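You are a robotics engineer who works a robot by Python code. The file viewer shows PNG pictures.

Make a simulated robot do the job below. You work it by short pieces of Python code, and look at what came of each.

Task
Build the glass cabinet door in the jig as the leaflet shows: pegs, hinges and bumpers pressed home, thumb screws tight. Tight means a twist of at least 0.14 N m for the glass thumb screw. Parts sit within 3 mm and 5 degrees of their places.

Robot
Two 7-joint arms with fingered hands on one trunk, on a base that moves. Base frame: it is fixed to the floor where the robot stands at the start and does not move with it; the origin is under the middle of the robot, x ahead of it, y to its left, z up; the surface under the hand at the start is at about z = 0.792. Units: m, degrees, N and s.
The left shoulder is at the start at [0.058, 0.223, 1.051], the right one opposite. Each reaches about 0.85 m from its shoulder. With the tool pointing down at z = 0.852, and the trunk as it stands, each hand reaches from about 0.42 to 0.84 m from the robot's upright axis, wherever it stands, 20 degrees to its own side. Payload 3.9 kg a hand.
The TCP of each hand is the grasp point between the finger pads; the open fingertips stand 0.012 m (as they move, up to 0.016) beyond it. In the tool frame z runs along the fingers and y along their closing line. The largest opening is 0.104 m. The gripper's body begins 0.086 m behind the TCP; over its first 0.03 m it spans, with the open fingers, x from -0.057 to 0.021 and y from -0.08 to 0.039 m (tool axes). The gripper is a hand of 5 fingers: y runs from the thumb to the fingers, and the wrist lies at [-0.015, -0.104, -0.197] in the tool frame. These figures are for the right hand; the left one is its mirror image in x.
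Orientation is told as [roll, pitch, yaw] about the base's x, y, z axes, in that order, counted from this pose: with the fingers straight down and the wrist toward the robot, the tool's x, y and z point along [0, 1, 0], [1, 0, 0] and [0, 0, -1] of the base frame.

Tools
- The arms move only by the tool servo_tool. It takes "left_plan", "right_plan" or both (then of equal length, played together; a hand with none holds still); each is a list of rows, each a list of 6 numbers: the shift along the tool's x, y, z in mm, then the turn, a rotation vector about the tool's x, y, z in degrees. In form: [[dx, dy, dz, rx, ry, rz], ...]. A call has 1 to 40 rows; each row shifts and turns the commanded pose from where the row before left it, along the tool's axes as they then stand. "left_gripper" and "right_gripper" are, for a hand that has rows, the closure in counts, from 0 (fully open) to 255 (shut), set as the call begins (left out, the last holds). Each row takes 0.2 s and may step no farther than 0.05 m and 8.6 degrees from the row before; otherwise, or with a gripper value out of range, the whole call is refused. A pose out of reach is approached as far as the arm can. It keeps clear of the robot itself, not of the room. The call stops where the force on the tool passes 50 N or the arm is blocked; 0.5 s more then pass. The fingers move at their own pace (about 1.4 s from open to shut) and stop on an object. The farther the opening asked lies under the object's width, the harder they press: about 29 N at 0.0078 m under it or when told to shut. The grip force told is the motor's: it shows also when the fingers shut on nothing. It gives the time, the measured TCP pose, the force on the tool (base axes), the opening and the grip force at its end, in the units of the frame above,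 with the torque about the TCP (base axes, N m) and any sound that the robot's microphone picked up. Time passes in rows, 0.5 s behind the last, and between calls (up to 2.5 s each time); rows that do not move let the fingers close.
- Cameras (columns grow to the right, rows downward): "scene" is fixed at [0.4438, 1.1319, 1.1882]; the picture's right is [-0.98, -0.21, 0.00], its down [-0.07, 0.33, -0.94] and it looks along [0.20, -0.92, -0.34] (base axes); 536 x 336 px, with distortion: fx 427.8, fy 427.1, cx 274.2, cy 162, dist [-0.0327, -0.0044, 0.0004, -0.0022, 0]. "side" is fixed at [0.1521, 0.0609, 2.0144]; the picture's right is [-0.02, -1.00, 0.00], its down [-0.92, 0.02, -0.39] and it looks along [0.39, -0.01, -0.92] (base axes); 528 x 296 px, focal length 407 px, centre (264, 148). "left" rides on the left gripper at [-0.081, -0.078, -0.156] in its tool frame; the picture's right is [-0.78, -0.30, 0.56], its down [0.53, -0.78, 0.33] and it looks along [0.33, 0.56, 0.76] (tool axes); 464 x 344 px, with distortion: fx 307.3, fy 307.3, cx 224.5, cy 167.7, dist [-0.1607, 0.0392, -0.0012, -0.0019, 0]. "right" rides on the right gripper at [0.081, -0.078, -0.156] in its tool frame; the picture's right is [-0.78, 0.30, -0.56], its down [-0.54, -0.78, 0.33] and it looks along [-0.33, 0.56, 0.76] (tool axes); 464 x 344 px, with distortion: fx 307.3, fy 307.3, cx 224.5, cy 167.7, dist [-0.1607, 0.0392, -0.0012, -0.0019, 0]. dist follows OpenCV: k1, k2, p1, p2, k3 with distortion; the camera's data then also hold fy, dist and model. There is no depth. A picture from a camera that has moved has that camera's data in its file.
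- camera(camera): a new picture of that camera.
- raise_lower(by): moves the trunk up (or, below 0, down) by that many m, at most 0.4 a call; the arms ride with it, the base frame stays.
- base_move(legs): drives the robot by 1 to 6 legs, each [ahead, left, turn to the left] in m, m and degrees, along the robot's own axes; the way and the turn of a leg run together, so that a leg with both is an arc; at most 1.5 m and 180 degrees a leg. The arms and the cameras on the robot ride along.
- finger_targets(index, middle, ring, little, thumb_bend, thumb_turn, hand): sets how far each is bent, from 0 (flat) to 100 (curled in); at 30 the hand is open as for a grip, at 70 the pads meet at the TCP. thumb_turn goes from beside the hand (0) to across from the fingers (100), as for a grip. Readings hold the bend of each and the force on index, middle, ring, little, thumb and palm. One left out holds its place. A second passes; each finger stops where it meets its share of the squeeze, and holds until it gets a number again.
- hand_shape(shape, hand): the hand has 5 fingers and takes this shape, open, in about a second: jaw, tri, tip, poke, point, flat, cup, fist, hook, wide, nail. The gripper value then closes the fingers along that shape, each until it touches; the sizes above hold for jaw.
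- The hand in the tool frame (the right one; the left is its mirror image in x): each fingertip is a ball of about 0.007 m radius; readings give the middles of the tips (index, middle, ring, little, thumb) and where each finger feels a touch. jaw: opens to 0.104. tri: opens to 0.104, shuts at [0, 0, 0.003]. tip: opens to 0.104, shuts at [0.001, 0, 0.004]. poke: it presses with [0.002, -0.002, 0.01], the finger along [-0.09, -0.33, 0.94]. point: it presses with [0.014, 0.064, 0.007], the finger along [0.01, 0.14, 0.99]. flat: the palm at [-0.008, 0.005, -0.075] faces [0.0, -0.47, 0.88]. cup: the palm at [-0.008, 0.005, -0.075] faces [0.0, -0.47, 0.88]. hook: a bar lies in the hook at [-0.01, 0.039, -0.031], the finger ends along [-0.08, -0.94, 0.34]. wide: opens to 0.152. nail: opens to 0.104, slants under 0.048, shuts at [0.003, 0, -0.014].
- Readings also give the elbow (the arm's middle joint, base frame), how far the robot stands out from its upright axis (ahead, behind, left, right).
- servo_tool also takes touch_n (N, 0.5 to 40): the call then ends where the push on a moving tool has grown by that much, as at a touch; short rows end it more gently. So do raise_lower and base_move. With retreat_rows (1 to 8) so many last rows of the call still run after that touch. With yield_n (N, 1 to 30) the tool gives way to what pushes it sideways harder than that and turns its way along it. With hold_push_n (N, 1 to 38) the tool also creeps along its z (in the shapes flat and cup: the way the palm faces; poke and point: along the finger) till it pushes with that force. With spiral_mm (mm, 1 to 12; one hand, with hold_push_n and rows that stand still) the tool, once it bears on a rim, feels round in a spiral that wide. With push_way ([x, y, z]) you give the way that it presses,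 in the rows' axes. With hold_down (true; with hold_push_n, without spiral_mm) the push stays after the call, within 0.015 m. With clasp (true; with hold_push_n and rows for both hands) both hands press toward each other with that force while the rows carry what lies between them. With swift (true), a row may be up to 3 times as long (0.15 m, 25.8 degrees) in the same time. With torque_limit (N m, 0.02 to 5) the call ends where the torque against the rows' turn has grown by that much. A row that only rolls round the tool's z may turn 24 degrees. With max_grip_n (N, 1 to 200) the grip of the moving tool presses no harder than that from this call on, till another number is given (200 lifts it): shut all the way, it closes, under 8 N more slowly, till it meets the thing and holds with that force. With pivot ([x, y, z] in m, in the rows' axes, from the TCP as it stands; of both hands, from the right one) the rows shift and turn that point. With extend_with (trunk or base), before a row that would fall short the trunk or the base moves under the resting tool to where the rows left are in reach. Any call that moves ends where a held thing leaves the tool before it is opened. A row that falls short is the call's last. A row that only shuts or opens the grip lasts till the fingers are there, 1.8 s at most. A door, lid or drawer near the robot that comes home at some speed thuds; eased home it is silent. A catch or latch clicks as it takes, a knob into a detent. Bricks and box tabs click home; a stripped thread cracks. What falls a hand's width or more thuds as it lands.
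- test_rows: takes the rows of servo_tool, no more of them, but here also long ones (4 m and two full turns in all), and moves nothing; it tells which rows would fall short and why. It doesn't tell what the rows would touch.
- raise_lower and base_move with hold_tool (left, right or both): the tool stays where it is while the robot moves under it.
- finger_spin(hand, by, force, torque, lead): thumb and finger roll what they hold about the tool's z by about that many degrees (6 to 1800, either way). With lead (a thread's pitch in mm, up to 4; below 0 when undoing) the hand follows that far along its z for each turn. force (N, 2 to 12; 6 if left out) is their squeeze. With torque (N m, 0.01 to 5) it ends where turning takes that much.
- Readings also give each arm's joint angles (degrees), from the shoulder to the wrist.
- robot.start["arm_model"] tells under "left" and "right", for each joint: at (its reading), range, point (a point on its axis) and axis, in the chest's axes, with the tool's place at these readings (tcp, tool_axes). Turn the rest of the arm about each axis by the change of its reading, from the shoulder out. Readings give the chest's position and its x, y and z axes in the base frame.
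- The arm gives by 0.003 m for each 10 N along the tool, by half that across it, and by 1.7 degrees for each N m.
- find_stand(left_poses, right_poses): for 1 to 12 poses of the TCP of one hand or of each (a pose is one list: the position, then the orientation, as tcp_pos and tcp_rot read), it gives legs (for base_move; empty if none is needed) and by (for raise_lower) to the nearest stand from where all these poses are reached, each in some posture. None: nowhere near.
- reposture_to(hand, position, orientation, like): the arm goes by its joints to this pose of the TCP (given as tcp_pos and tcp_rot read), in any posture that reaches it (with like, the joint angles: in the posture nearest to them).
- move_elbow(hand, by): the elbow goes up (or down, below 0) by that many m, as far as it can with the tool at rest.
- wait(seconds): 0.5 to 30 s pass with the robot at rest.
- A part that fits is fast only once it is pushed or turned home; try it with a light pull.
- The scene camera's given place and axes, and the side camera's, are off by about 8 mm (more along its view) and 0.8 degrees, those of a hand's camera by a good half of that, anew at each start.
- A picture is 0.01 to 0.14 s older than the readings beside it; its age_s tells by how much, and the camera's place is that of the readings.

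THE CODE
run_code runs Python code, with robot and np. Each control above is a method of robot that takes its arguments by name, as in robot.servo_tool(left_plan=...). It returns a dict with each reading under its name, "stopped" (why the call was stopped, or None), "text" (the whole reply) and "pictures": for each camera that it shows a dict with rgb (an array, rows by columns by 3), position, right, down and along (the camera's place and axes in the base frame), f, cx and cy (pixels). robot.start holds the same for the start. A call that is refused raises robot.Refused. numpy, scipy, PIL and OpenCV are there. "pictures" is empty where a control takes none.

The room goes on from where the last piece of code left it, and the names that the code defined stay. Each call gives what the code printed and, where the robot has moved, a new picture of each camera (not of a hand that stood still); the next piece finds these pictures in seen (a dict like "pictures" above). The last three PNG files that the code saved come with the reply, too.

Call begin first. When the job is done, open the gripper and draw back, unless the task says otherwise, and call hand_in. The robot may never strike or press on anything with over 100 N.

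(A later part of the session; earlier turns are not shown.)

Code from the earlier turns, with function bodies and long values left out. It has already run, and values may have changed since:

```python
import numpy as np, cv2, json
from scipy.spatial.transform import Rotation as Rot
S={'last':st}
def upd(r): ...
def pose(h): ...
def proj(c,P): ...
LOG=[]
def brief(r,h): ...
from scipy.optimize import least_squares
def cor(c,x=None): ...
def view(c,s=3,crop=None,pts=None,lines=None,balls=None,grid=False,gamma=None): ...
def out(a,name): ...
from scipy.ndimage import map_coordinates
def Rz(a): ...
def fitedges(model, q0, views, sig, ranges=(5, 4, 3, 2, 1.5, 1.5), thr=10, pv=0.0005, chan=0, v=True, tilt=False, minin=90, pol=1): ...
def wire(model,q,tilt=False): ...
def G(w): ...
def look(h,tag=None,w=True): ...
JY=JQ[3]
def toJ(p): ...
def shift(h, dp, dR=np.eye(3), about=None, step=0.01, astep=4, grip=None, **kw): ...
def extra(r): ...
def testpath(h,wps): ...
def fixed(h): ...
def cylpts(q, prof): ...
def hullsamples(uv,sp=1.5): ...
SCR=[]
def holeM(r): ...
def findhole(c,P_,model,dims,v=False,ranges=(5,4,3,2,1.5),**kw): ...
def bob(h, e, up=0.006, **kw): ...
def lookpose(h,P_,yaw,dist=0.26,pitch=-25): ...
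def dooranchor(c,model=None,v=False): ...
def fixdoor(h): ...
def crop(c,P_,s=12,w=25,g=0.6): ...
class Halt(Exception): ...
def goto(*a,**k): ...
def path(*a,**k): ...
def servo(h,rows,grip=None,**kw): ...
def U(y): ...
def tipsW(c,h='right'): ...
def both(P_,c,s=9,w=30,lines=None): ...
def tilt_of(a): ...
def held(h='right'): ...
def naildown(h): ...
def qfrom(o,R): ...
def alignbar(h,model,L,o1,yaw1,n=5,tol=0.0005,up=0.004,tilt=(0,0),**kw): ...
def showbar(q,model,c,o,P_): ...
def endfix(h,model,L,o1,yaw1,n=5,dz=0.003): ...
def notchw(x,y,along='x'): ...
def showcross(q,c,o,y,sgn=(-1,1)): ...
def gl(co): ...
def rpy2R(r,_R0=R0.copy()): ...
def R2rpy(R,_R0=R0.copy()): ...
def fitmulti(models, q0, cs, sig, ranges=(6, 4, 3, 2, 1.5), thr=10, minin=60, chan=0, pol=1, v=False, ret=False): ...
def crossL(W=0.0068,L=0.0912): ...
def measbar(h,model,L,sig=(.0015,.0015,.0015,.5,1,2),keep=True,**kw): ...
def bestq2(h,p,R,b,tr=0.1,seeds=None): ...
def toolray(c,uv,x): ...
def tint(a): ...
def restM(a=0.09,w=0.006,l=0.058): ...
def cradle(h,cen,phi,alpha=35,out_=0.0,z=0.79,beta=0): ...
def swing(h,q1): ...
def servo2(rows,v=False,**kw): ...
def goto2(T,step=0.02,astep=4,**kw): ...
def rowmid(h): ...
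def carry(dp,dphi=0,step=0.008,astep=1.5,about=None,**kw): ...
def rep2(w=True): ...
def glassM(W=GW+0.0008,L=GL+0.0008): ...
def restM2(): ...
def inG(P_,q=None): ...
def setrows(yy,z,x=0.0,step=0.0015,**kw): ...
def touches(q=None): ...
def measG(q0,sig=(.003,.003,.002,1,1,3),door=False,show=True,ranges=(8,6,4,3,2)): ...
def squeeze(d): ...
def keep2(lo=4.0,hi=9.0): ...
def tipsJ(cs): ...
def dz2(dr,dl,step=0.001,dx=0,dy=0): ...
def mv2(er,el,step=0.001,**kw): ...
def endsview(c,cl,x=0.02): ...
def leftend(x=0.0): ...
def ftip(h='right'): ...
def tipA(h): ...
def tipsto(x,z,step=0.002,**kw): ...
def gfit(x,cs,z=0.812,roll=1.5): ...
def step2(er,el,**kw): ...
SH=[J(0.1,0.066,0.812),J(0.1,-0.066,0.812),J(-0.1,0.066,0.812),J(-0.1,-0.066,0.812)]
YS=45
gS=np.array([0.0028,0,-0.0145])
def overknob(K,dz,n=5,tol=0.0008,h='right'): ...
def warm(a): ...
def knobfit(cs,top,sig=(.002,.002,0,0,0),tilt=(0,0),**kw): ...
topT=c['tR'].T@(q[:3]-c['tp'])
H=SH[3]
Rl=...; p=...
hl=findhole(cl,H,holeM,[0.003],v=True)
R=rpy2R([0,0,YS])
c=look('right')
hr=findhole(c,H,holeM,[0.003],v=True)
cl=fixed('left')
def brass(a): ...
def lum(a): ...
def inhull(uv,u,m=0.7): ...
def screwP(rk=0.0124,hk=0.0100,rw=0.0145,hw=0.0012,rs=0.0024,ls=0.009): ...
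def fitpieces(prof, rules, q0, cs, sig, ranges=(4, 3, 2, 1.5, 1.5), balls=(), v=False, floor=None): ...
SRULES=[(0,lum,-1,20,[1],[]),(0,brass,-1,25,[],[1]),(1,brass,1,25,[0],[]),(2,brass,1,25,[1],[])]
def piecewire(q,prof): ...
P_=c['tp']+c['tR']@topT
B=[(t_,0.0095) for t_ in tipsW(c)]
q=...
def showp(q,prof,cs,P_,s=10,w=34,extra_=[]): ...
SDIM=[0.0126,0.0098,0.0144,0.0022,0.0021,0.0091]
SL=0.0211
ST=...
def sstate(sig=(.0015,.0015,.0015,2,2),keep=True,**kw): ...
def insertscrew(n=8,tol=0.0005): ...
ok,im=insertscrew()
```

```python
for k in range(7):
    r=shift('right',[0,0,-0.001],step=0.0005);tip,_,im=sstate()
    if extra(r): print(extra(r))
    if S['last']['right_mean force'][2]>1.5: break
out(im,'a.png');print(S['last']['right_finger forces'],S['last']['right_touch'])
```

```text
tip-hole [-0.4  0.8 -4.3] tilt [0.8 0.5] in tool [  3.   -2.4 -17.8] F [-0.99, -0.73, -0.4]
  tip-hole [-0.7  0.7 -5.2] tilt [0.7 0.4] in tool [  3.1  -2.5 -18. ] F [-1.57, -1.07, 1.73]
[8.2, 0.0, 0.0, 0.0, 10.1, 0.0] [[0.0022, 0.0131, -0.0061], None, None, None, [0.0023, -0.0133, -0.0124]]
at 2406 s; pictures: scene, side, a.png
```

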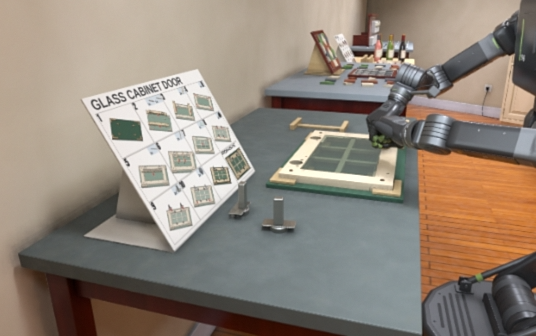

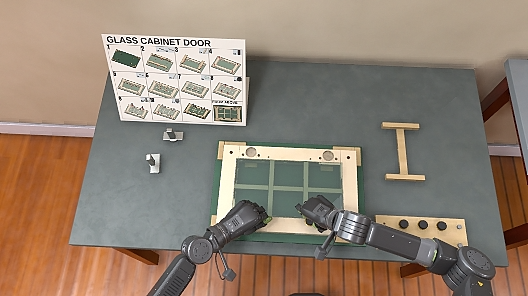

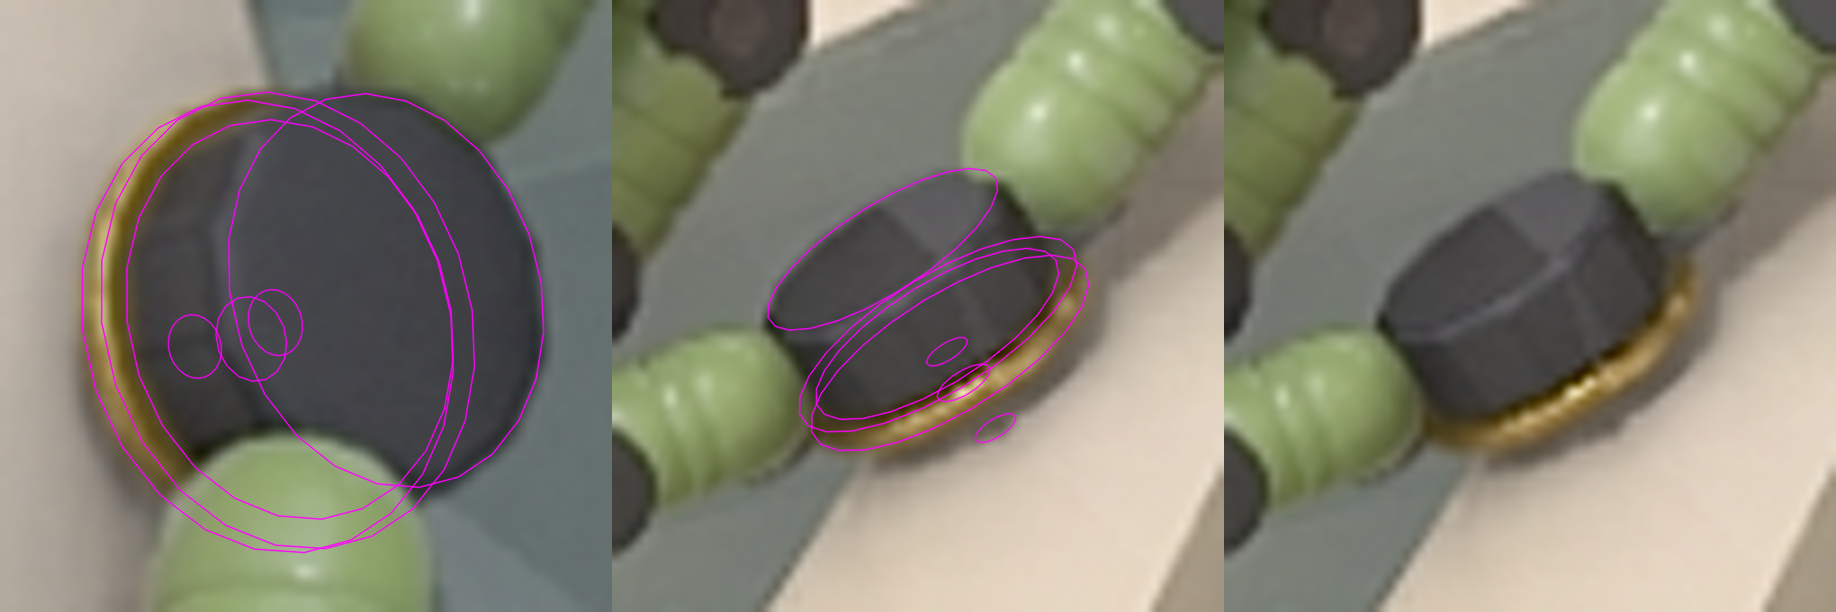

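```python
def sheight(z0,show=True):
    c=look('right');dooranchor(c);cl=fixed('left');dooranchor(cl);cl['position']=cl['position']+ST['dl']
    q=fitpieces(screwP,SRULES,np.r_[ST['hp'][:2],z0,0,0,SDIM],[c,cl],[.0007,.0007,.002,1,1]+[0]*6,balls=[(t_,0.0095) for t_ in tipsW(c)],floor=0.8125)
    print('  gap under washer %.1f'%((q[2]-0.012-0.812)*1000),'xy',((q[:2]-ST['hp'][:2])*1000).round(1),'tilt',q[3:5].round(1),'top in tool',(c['tR'].T@(q[:3]-c['tp'])*1000).round(1),'F',S['last']['right_mean force'])
    ST['q']=q
    return q,np.hstack([showp(q,screwP,[c,cl],q[:3]-[0,0,0.008],9,34),crop(cl,q[:3]-[0,0,0.008],9,34,0.7)])
t0=S['last']['time']
r=upd(robot.finger_spin(hand='right',by=360,force=6,torque=0.2,lead=0.7));print(r['text'][:2500])
q,im=sheight(ST['q'][2]-0.0007);out(im,'a.png')
```

```text
time: 2434.7
left_tcp_pos: [0.4263, 0.058, 0.853]
left_tcp_rot: [0.0, -38.0, -54.6]
left_force: [-0.5, 0.1, -0.9]
left_torque: [0.0, -0.02, 0.0]
left_width: 0.096
left_grip_force: 0.0
left_shape: fist
left_bend: [100.0, 100.0, 100.0, 100.0, 86.0, 85.0]
left_finger forces: [0.0, 0.0, 0.0, 0.0, 0.0, 0.1]
left_fingertips: [[-0.0061, -0.0054, -0.0578], [0.0101, -0.0074, -0.0565], [0.0241, -0.0105, -0.0619], [0.0367, -0.0101, -0.0659], [-0.0194, 0.0178, -0.019]]
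left_joint angles: [10.2, 58.1, -28.0, 112.3, 112.8, -22.9, -62.7]
left_elbow: [0.0656, 0.3896, 0.9774]
right_tcp_pos: [0.4193, -0.0765, 0.8099]
right_tcp_rot: [-0.1, 0.3, 44.8]
right_force: [0.9, -0.7, 0.2]
right_torque: [0.0, 0.05, 0.03]
right_width: 0.0287
right_grip_force: 0.0
right_shape: nail
right_bend: [70.0, 96.0, 97.0, 99.0, 50.0, 100.0]
right_finger forces: [0.1, 0.0, 0.1, 0.1, 0.0, 0.0]
right_fingertips: [[0.007, 0.021, -0.0134], [-0.0094, -0.0032, -0.0523], [-0.025, -0.0048, -0.0597], [-0.038, -0.0075, -0.0664], [-0.0035, -0.0223, -0.0145]]
right_joint angles: [52.6, 22.5, -69.5, 106.7, 37.2, -69.2, 29.3]
right_elbow: [0.2513, -0.4399, 0.9589]
trunk travel left (down, up): [-0.271, 0.12]
robot x, y, heading: [-0.01, -0.1034, -0.9]
stands out: [0.489, 0.384, 0.577, 0.398]
chest position: [-0.0232, -0.1046, 1.157]
chest axes: [[0.9984, -0.0151, -0.0542], [0.0151, 0.9999, -0.0012], [0.0542, 0.0004, 0.9985]]
fingers rolled: 357.0
strokes: 14
  gap under washer 2.6 xy [-0.4  0.1] tilt [0.2 0.3] top in tool [  3.1  -2.5 -16.2] F [0.2, 0.19, 0.09]
at 2435 s; pictures: scene, right, side, a.png
```

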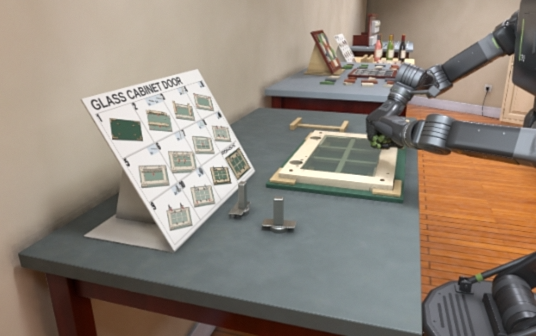

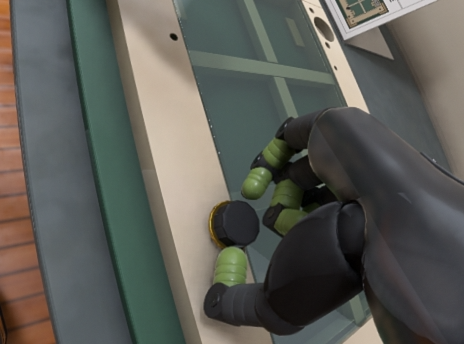

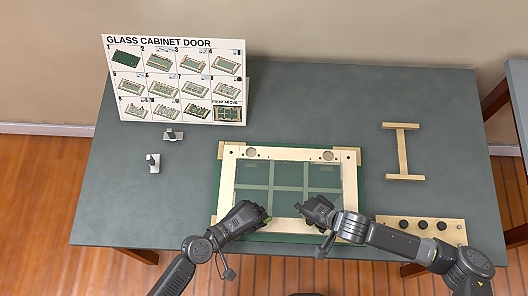

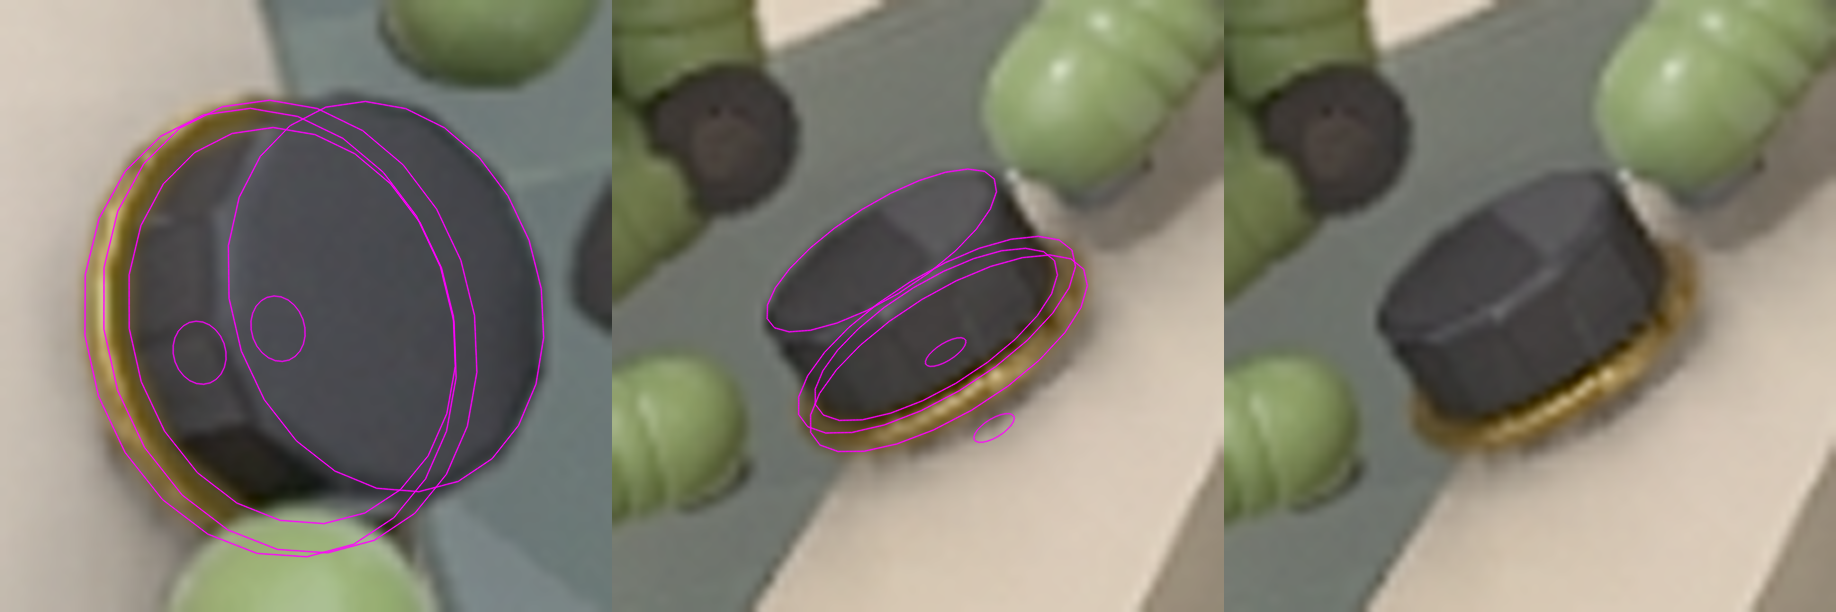

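```python
def brief_spin(r):
    L=r['text'].split('\n');i=[k for k,l in enumerate(L) if l.startswith('chest axes')][0];print('  ',r['time'],r['stopped'],L[i+1:],'T',r['right_torque'],'F',r['right_force'])
p,R=pose('right');shift('right',R@np.array([0.0005,-0.0015,0.0008]),step=0.001)
r=upd(robot.finger_spin(hand='right',by=720,force=6,torque=0.2,lead=1.2));brief_spin(r)
q,im=sheight(ST['q'][2]-0.002);out(im,'a.png')
```

```text
2485.0 None ['fingers rolled: 720.0', 'strokes: 20'] T [-0.01, 0.05, 0.0] F [1.5, 0.7, 3.8]
  gap under washer 0.9 xy [-0.5  0.8] tilt [0.7 0.6] top in tool [  4.   -1.9 -19.3] F [0.16, 0.42, 2.74]
at 2486 s; pictures: scene, right, side, a.png
```

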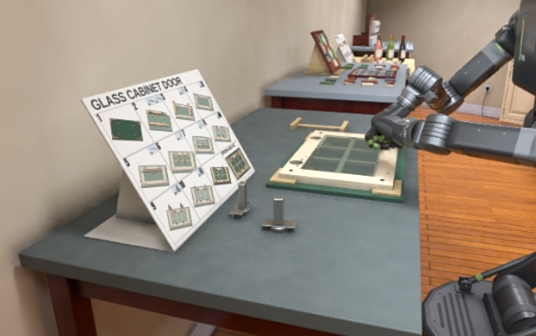

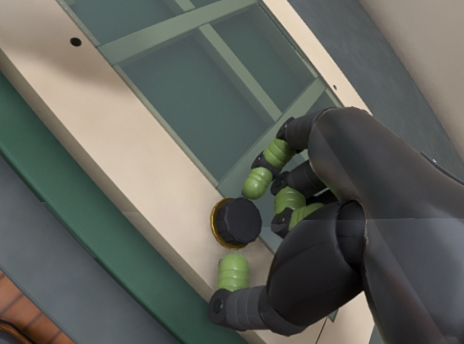

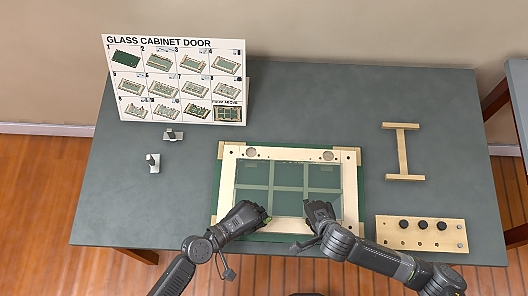

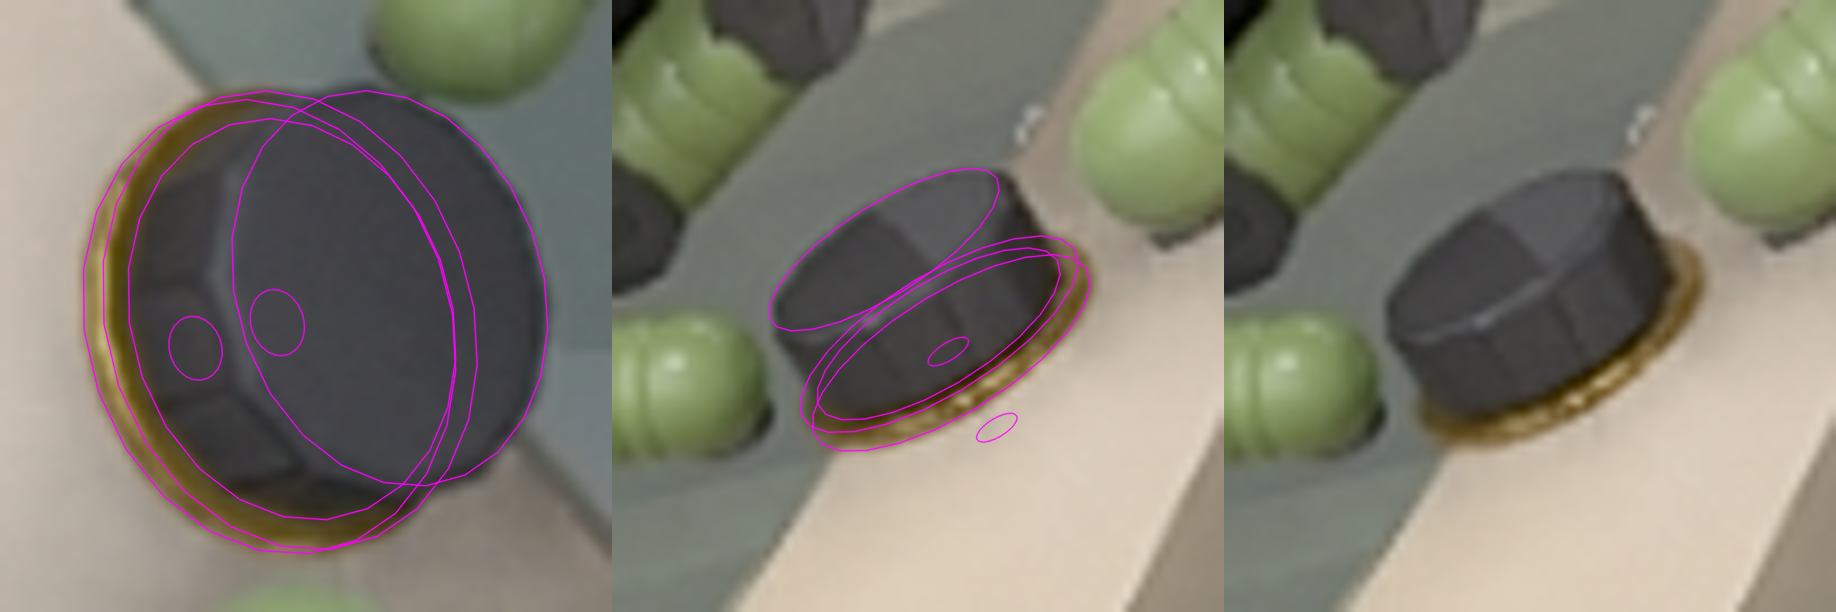

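```python
print(S['last']['right_tcp_rot'],S['last']['right_touch'] if 'right_touch' in S['last'] else None)
shift('right',[0,0,0.0015],step=0.0007);r=upd(robot.wait(seconds=0.5));print(r['right_mean force'])
r=upd(robot.finger_spin(hand='right',by=360,force=6,torque=0.2,lead=0.3));brief_spin(r);print(r['right_tcp_rot'])
q,im=sheight(ST['q'][2]-0.0005);out(im,'a.png')
```

```text
[-0.3, 0.2, 14.1] [[0.005, 0.0193, -0.0059], None, None, None, [-0.002, -0.0239, -0.0057]]
[0.25, -0.1, -0.42]
   2534.8 the twist at the wrist rose to the torque asked for ['fingers rolled: 164.0', 'strokes: 5', 'stopped: the twist at the wrist rose to the torque asked for'] T [0.03, -0.03, 0.03] F [0.1, -1.0, 1.4]
[-0.3, 0.5, 71.7]
  gap under washer 0.6 xy [-0.5  0.2] tilt [0.6 0.6] top in tool [-13.2  -3.3 -19.2] F [0.1, -0.9, 1.62]
at 2535 s; pictures: scene, right, side, a.png
```

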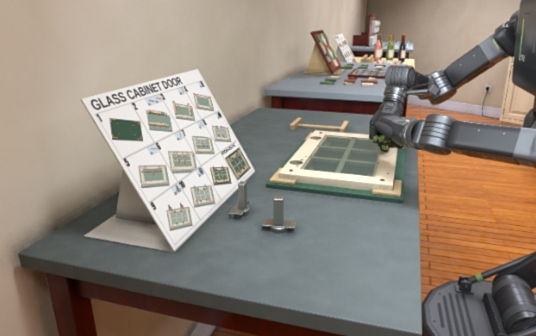

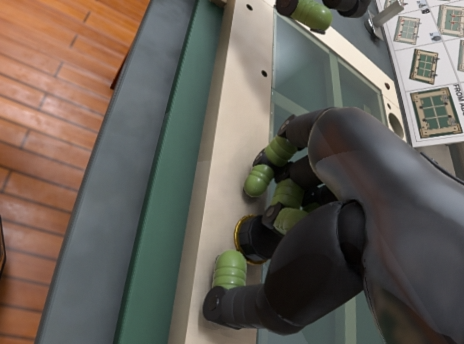

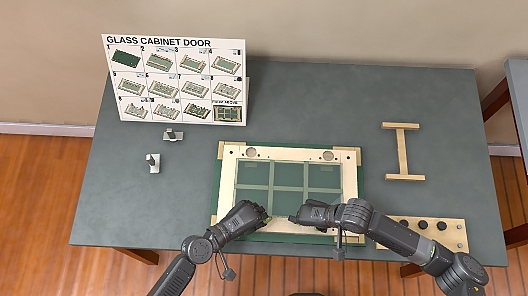

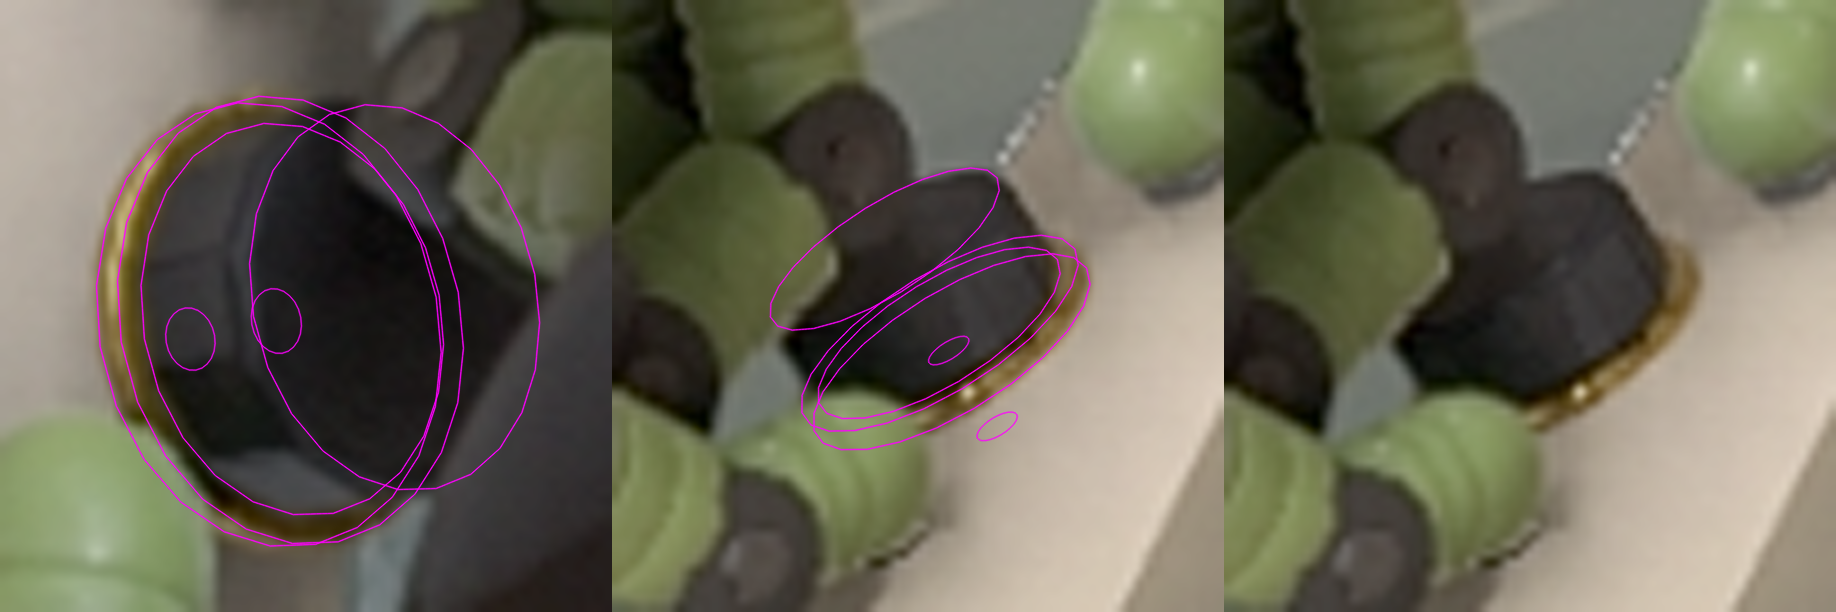

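```python
shift('right',[0,0,0.015],step=0.004);servo('right',[[0]*6]*2,G(0.036))
KT=np.r_[ST['hp'][:2]+[-0.0003,0.0003],0.8243]
def overseat(KT,yaw,n=5,tol=0.0007,dz=-0.0027,g=np.array([0.0026,-0.0008,-0.0142])):
    R=rpy2R([0,0,yaw]);goto('right',KT+[0,0,0.010]-R@g,R,v=False)
    for i in range(n+1):
        c=look('right');dooranchor(c);q=fitpieces(screwP,SRULES,np.r_[KT,0,0,SDIM],[c],[.001,.001,0,0,0]+[0]*6,balls=[(t_,0.0095) for t_ in tipsW(c)],floor=0.8125)
        e=q[:3]+[0,0,dz]-(c['tp']+c['tR']@g);print('  off',(c['tR'].T@e*1000).round(1),S['last']['right_mean force'])
        if (np.abs(e[:2]).max()<tol+0.0001*i and abs(e[2])<0.0009+0.0001*i) or i==n: return c['tR'].T@(q[:3]-c['tp'])
        bob('right',e*(1 if i==0 else 0.7),up=0.004)
def torq(kT,n=3):
    T=[];F=[]
    for i in range(n):
        r=upd(robot.wait(seconds=0.5));p,R=pose('right');F.append(r['right_mean force']);T.append(r['right_torque'][2]+np.cross(-R@kT,r['right_mean force'])[2])
    return np.mean(T),np.mean(F,0)
kT=overseat(KT,65)
T0_,F0_=torq(kT,6);print('zero',T0_,F0_)
r=servo('right',[[0]*6],255,max_grip_n=20);r=upd(robot.wait(seconds=0.8));brief(r,'right');print(r['right_touch'])
def twist(kT,goal=0.2,step=3,n=15,T0=0):
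    log=[]
    for k in range(n):
        p,R=pose('right');r=shift('right',[0,0,0],dR=Rz(-step),about=p+R@kT,astep=1.5);ex_=extra(r)
        T,F=torq(kT);log.append(T-T0);print('   yaw %.1f T %.3f'%(S['last']['right_tcp_rot'][2],T-T0),F.round(1),S['last']['right_finger forces'][0],S['last']['right_finger forces'][4],S['last']['right_width'],ex_ or '')
        if T-T0>goal or not held(): break
    return log
twist(kT,0.19,T0=T0_,n=10)
c=look('right');out(both(KT,c,9,36),'a.png')
```

```text
off [-1.7  3.3 14.8] [0.23, -0.11, -0.04]
  off [-0.4 -0.6 -1.3] [0.19, 0.01, -0.27]
  off [-0.8  0.3 -0.1] [-0.06, 0.07, 0.16]
zero -4.3377632824294236e-05 [-0.095  -0.01   -0.0617]
right pos [0.4182, -0.076, 0.8075] rot [0.0, 0.0, 65.1] F [1.2, 0.7, 1.9] T [0.05, -0.02, 0.06] w 0.0199 gf 14.9 ff [14.6, 0.0, 0.0, 0.1, 11.7, 0.1] stopped None {}
[[0.0024, 0.0119, -0.0085], None, None, None, [0.0038, -0.0132, -0.0134]]
   yaw 62.2 T 0.167 [-2.4  2.5  2.5] 22.8 19.4 0.0195 
   yaw 59.5 T 0.241 [-3.2 -0.7  5.4] 22.3 22.9 0.0195
at 2552 s; pictures: scene, right, side, a.png
```

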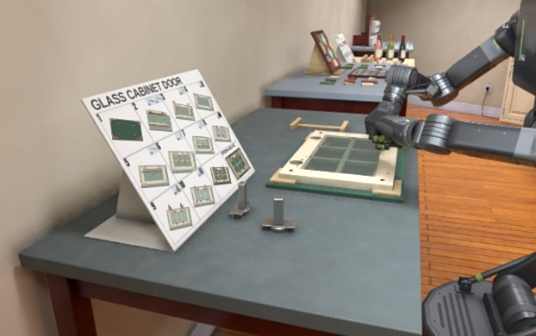

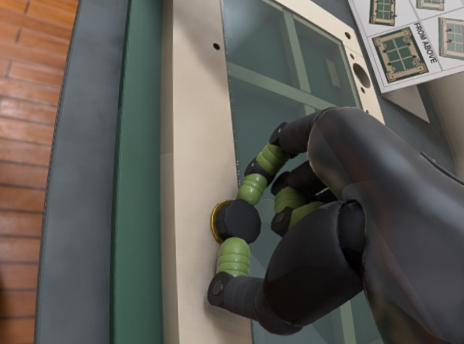

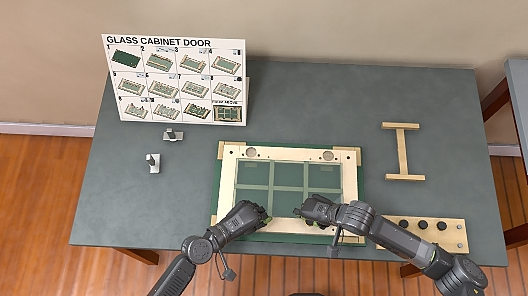

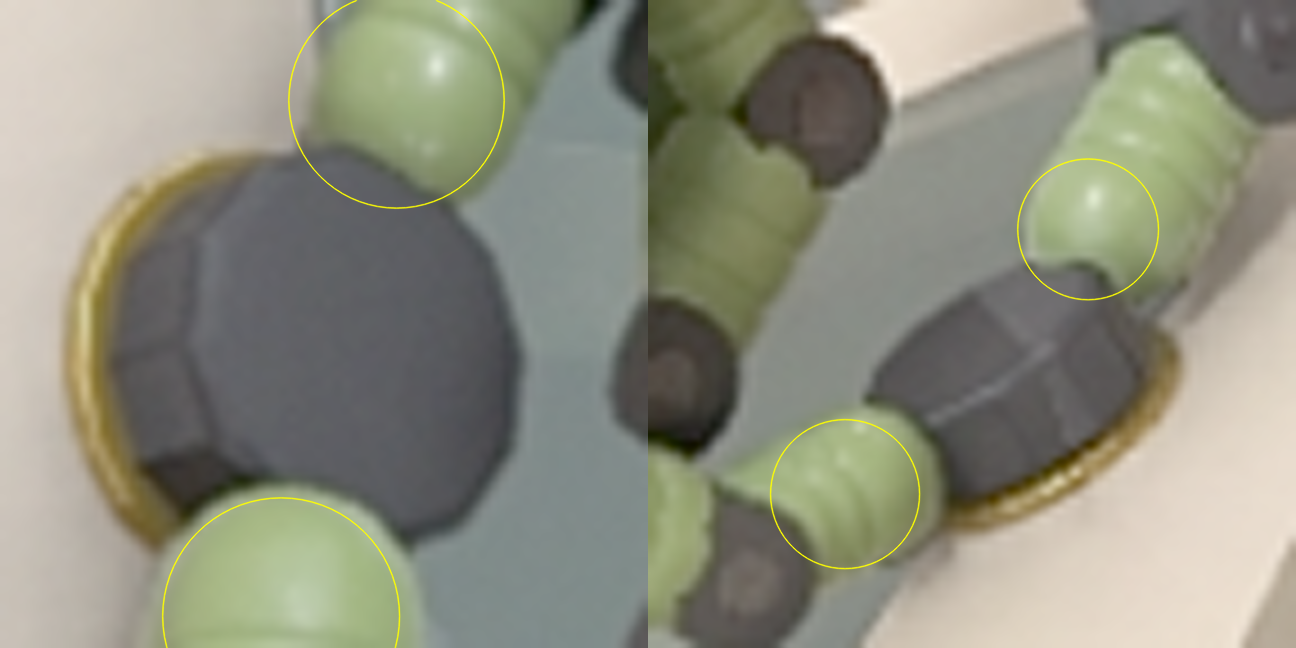

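```python
def letgo():
    servo('right',[[0]*6]*2,G(0.038));upd(robot.wait(seconds=0.6));shift('right',[0,0,0.012],step=0.003);shift('right',[0,0,0.03],step=0.01)
def leftview(H,yaws=(-55,-65,-75,-45),dist=0.27,pit=-38):
    p0=pose('left')[0]
    for yaw in yaws:
        p,Rl=lookpose('left',H+[0,0,0.005],yaw,dist,pit);wp=[(np.r_[p0[:2],max(p0[2],0.885)],pose('left')[1]),(np.r_[p[:2],0.885],Rl),(p,Rl)]
        if 'fall short' not in testpath('left',wp): break
    path('left',wp);cl=fixdoor('left');return cl
def pickscrew(K):
    R=rpy2R([0,0,YS]);p0=pose('right')[0]
    path('right',[(np.r_[p0[:2],max(p0[2],0.85)],pose('right')[1]),(np.r_[(K-R@gS)[:2],0.85],R),(K+[0,0,0.028]-R@gS,R)],step=0.02)
    c,K=overknob(K,0.002);naildown('right');shift('right',[0,0,0.0005],step=0.0005)
    c=look('right');q=knobfit([c],K);d=c['tR'].T@(q[:3]-c['tp']);print('  knob in tool',(d*1000).round(1))
    if abs(d[0]-0.0026)>0.002: raise Halt('off centre')
    r=servo('right',[[0]*6],255,max_grip_n=8);r=upd(robot.wait(seconds=0.8));brief(r,'right')
    r=shift('right',[0,0,0.016],step=0.002);r=shift('right',[0,0,0.035],step=0.007);brief(r,'right')
    if not held(): raise Halt('not held')
    c=look('right');top=c['tp']+c['tR']@np.array([0.0026,-0.002,-0.0173])
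    q=fitpieces(screwP,SRULES,np.r_[top,0,0,SDIM],[c],[.0015,.0015,.0005,2,2]+[0]*6,balls=[(t_,0.0095) for t_ in tipsW(c)],v=True)
    ST['topT']=c['tR'].T@(q[:3]-c['tp']);ST['axT']=c['tR'].T@Rot.from_euler('xy',q[3:5],degrees=True).apply([0,0,-1]);print('  held at',(ST['topT']*1000).round(1),q[3:5].round(1))
    return showp(q,screwP,[c],q[:3],9,34)
def overhole_s(H):
    cl=fixed('left');dooranchor(cl);hl=findhole(cl,H,holeM,[0.0027],v=True)[:3]
    R=rpy2R([0,0,YS]);path('right',[(np.r_[(H-R@ST['topT'])[:2],pose('right')[0][2]],R),(H+[0,0,0.046]-R@ST['topT'],R)],step=0.012)
    c=look('right');dooranchor(c);hr=findhole(c,H,holeM,[0.0027],v=True)[:3]
    ST['hp']=hr;ST['dl']=hr-hl;print('  hole',(toJ(hr)*1000).round(1),(ST['dl']*1000).round(1))
    return np.hstack([view(cor(x),9,tuple(np.r_[proj(cor(x),H).astype(int)-25,proj(cor(x),H).astype(int)+25]),lines=wire(holeM,np.r_[h_,0,0.0027])) for x,h_ in((c,hr),(cl,hl))])
letgo()
H=SH[2];leftview(H)
im=pickscrew(SCR[1][:3].copy());out(im,'a.png')
out(overhole_s(H),'b.png')
tip,_,im=sstate(sig=(.002,.002,.002,4,4),ranges=(6,4,3,2,1.5));out(im,'c.png')
```

```text
left pos [0.4335, 0.1922, 0.8554] rot [-0.1, -38.0, -54.7] F [-0.1, 0.6, -0.7] T [0.0, 0.03, -0.01] w 0.096 gf 0.1 ff [0.1, 0.0, 0.0, 0.0, 0.0, 0.0] stopped None {}
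right pos [0.4101, -0.3615, 0.8199] rot [-0.3, -0.3, 44.9] F [0.8, 0.6, -0.8] T [0.02, 0.02, 0.03] w 0.0376 gf 0.1 ff [0.0, 0.0, 0.0, 0.0, 0.1, 0.0] stopped None {}
  off [ 3.7  0.4 25.6]
  off [-1.3 -1.7  0.1]
  off [-0.2 -1.3  0.8]
  off [1.  0.4 0.3]
  down [0.4074, -0.3594, 0.7896] [-0.44, 0.19, 0.95] [1.0, 0.0, 0.0, 0.0, 0.0, 0.1] [[0.0053, 0.0219, -0.0068], None, None, None, None]
  knob in tool [  2.9   0.9 -17. ]
right pos [0.4079, -0.3593, 0.789] rot [-0.2, -0.3, 44.9] F [1.0, 0.8, 2.8] T [0.01, 0.03, 0.01] w 0.0227 gf 7.7 ff [9.0, 0.1, 0.1, 0.1, 7.2, 0.1] stopped None {}
right pos [0.4069, -0.3597, 0.8408] rot [-0.2, -0.3, 44.9] F [-0.3, 0.3, -0.7] T [0.0, -0.04, -0.02] w 0.0223 gf 8.0 ff [7.8, 0.0, 0.0, 0.0, 7.6, 0.0] stopped None {}
fit [ 0.4039 -0.3568  0.8578 -0.3171 -0.9285  0.0126  0.0098  0.0144  0.0022  0.0021  0.0091] [27, 33, 39, 0] med 0.2
  held at [  3.6  -0.9 -17.4] [-0.3 -0.9]
fit [ 0.4235  0.0555  0.812  -4.021   0.0027] n [16] med 0.13 offs [0.]
right pos [0.423, 0.0535, 0.8408] rot [0.0, 0.3, 45.0] F [0.2, -0.6, -0.8] T [-0.01, -0.01, 0.02] w 0.0223 gf 7.5 ff [7.7, 0.0, 0.1, 0.0, 7.5, 0.0] stopped None {}
fit [ 0.4234  0.0558  0.812  -4.021   0.0027] n [16] med 0.15 offs [0.]
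  hole [-99.7  66.7 812. ] [-0.1  0.3  0. ]
  tip-hole [-5.1 -0.4 24.3] tilt [0.5 0.3] in tool [  3.6  -0.9 -17.5] F [0.42, 0.04, -0.43]
at 2597 s; pictures: scene, right, left, side, a.png, b.png, c.png
```

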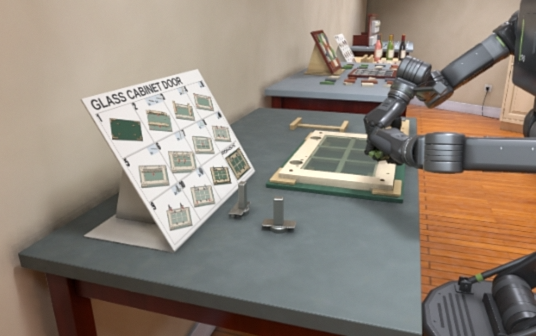

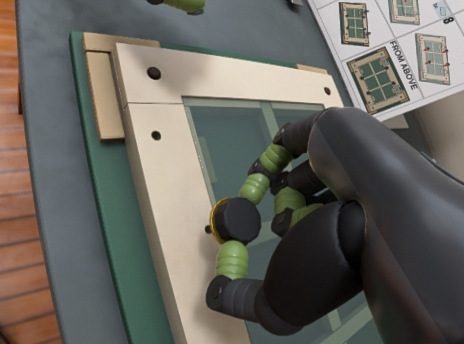

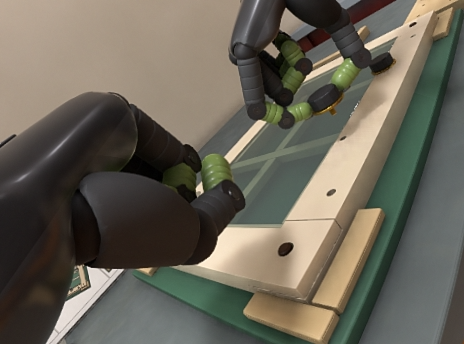

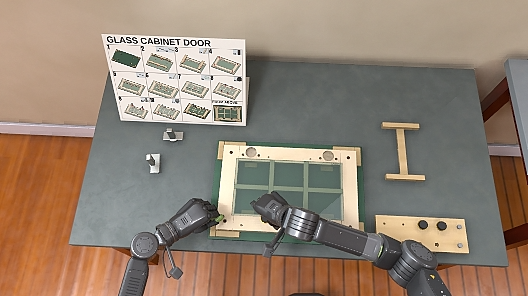

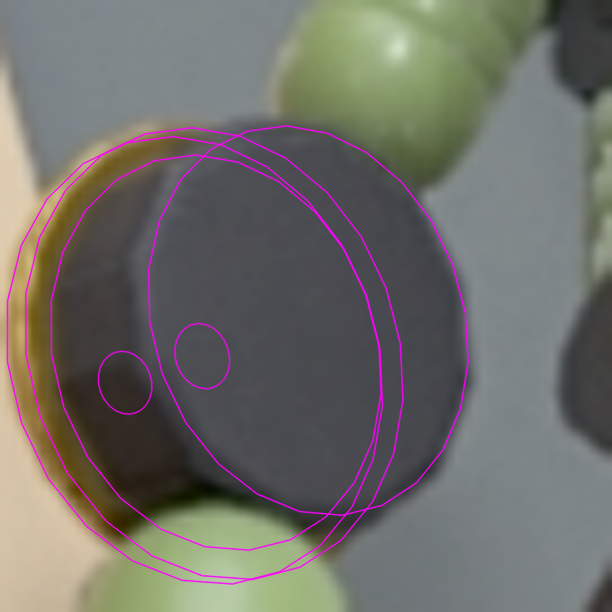

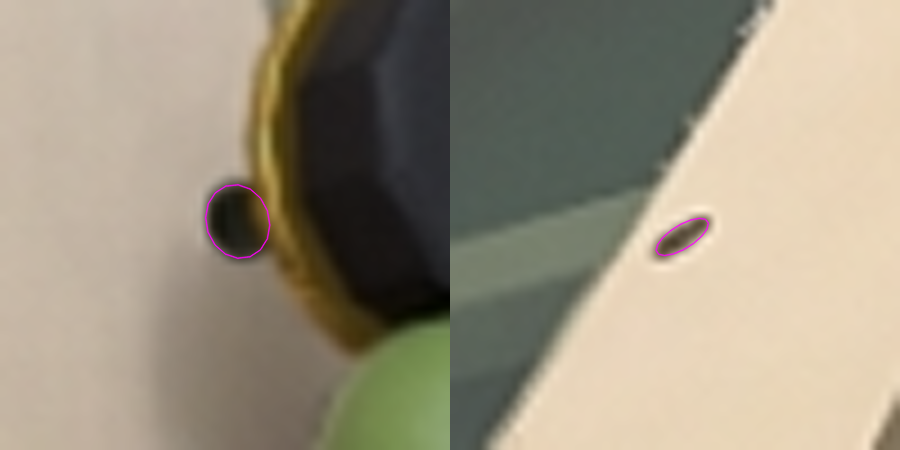

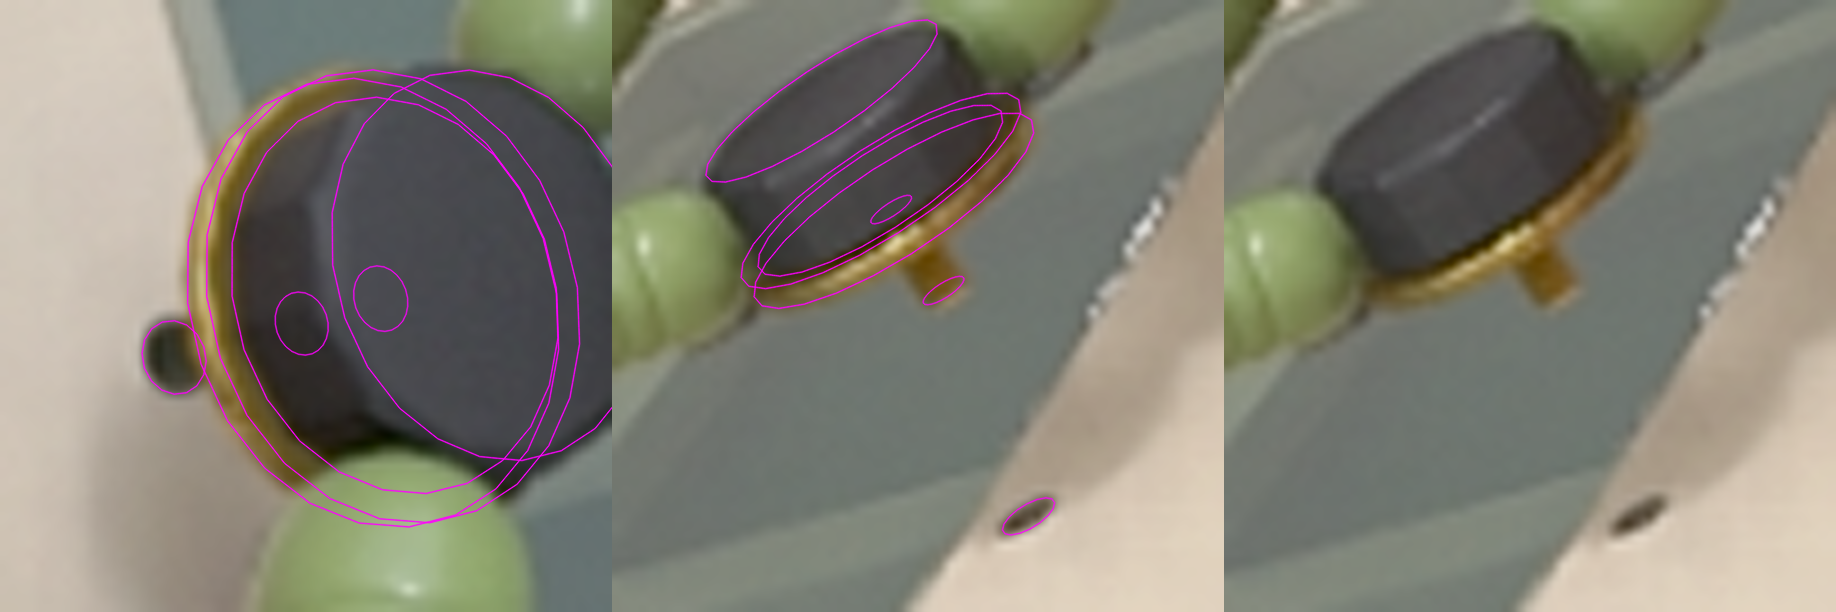

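```python
def tothread():
    for k in range(8):
        r=shift('right',[0,0,-0.001],step=0.0005);tip,_,im=sstate()
        if extra(r): print(extra(r))
        if S['last']['right_mean force'][2]>1.2: break
    return (tip-ST['hp'])[2],im
ok,im=insertscrew(10);print(ok)
if ok: dz_,im=tothread()
out(im,'a.png')
```

```text
tip-hole [-5.2 -0.4 24.4] tilt [0.7 0. ] in tool [  3.7  -1.  -17.6] F [-0.16, 0.01, -0.28]
  tip-hole [-0.5  1.4  2.3] tilt [ 0.9 -0.6] in tool [  4.1  -1.7 -18.2] F [0.11, -0.03, -0.27]
  tip-hole [ 0.3 -0.4  0.3] tilt [ 1.3 -0.6] in tool [  3.8  -1.5 -17.8] F [0.23, -0.14, -0.4]
   down: None [-0.2, 0.6, -0.2] {}
  tip-hole [ 0.1  0.6 -4.1] tilt [ 0.3 -0.3] in tool [  3.7  -1.  -18. ] F [-0.42, -0.14, -0.01]
True
  tip-hole [-0.2  0.7 -5.5] tilt [ 1.  -0.3] in tool [  3.7  -1.  -17.8] F [0.5, 0.39, -0.36]
  tip-hole [-0.2  0.7 -5.5] tilt [ 1.3 -0.3] in tool [  3.6  -1.1 -17.8] F [1.0, -0.64, -0.03]
  tip-hole [-0.1  0.6 -5.6] tilt [ 1.1 -0.5] in tool [  3.6  -1.2 -17.8] F [-0.55, -3.56, 2.33]
at 2607 s; pictures: scene, right, side, a.png
```

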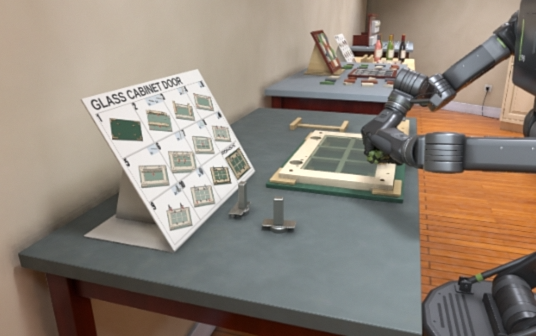

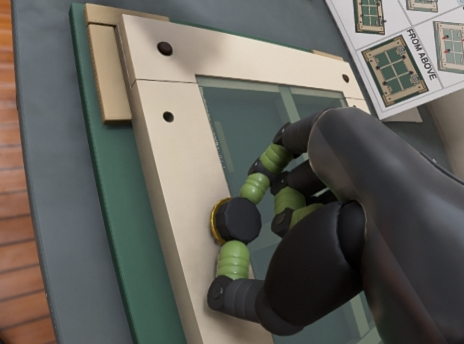

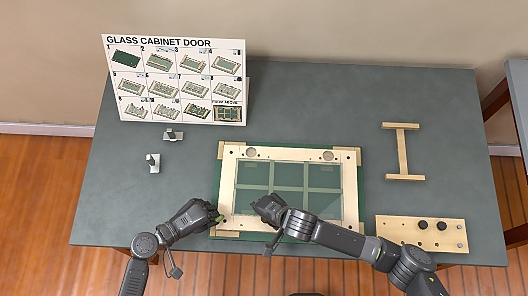

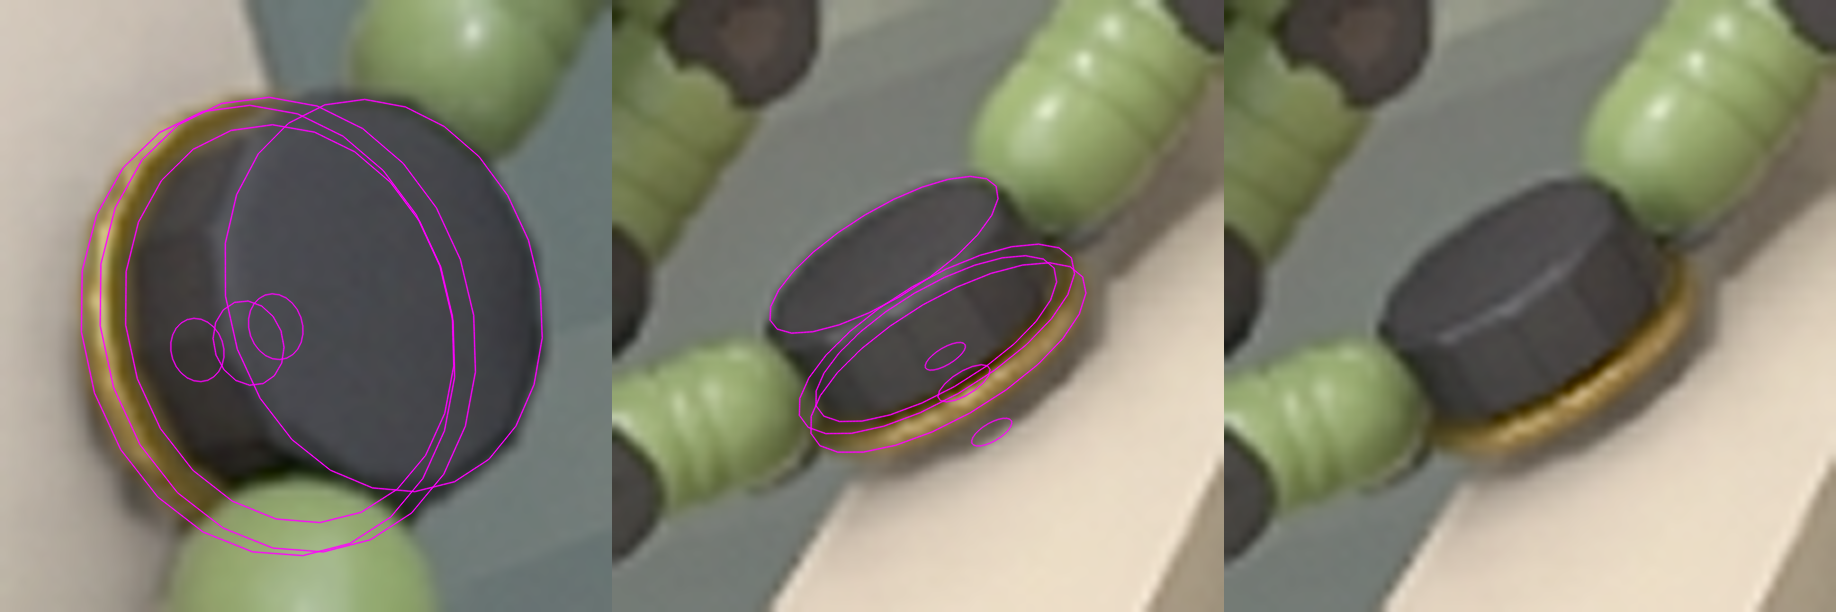

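```python
def rundown(n=4,by=360):
    z=ST['q'][2]
    for k in range(n):
        r=upd(robot.finger_spin(hand='right',by=by,force=6,torque=0.06,lead=0.8));brief_spin(r)
        q,im=sheight(z-0.0008);z=q[2];print('   yaw',S['last']['right_tcp_rot'][2])
        if r['stopped'] or z<0.8247: break
        c=LOG[-2];d=c['tR'].T@(q[:3]-c['tp'])-np.array([0.0028,-0.001,-0.0172])
        if S['last']['right_mean force'][2]>0.8: d[2]=-0.001
        if np.abs(d).max()>0.0012: shift('right',c['tR']@d*0.8,step=0.001)
    return im
print(LOG[-2]['cam'])
im=rundown();out(im,'a.png')
```

```text
right
   2633.8 None ['fingers rolled: 360.0', 'strokes: 13'] T [-0.02, 0.0, 0.02] F [-0.6, -0.5, -0.4]
  gap under washer 2.4 xy [-0.1  0.3] tilt [0.3 0.1] top in tool [  3.5  -1.5 -18.2] F [0.01, 0.58, -0.35]
   yaw 44.9
   2661.1 None ['fingers rolled: 359.0', 'strokes: 12'] T [0.03, -0.02, 0.02] F [-0.4, -0.8, 0.4]
  gap under washer 1.2 xy [-0.1  0.2] tilt [0.6 0.6] top in tool [  3.2  -1.3 -18. ] F [-0.25, -0.23, -0.21]
   yaw 44.9
   2678.6 the twist at the wrist rose to the torque asked for ['fingers rolled: 227.0', 'strokes: 7', 'stopped: the twist at the wrist rose to the torque asked for'] T [-0.01, 0.04, 0.02] F [-0.1, 0.2, 0.6]
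  gap under washer 0.6 xy [-0.1  0.4] tilt [0.7 0.6] top in tool [  3.3  -1.3 -17.8] F [-0.17, -0.15, -0.48]
   yaw 44.9
at 2679 s; pictures: scene, right, side, a.png
```

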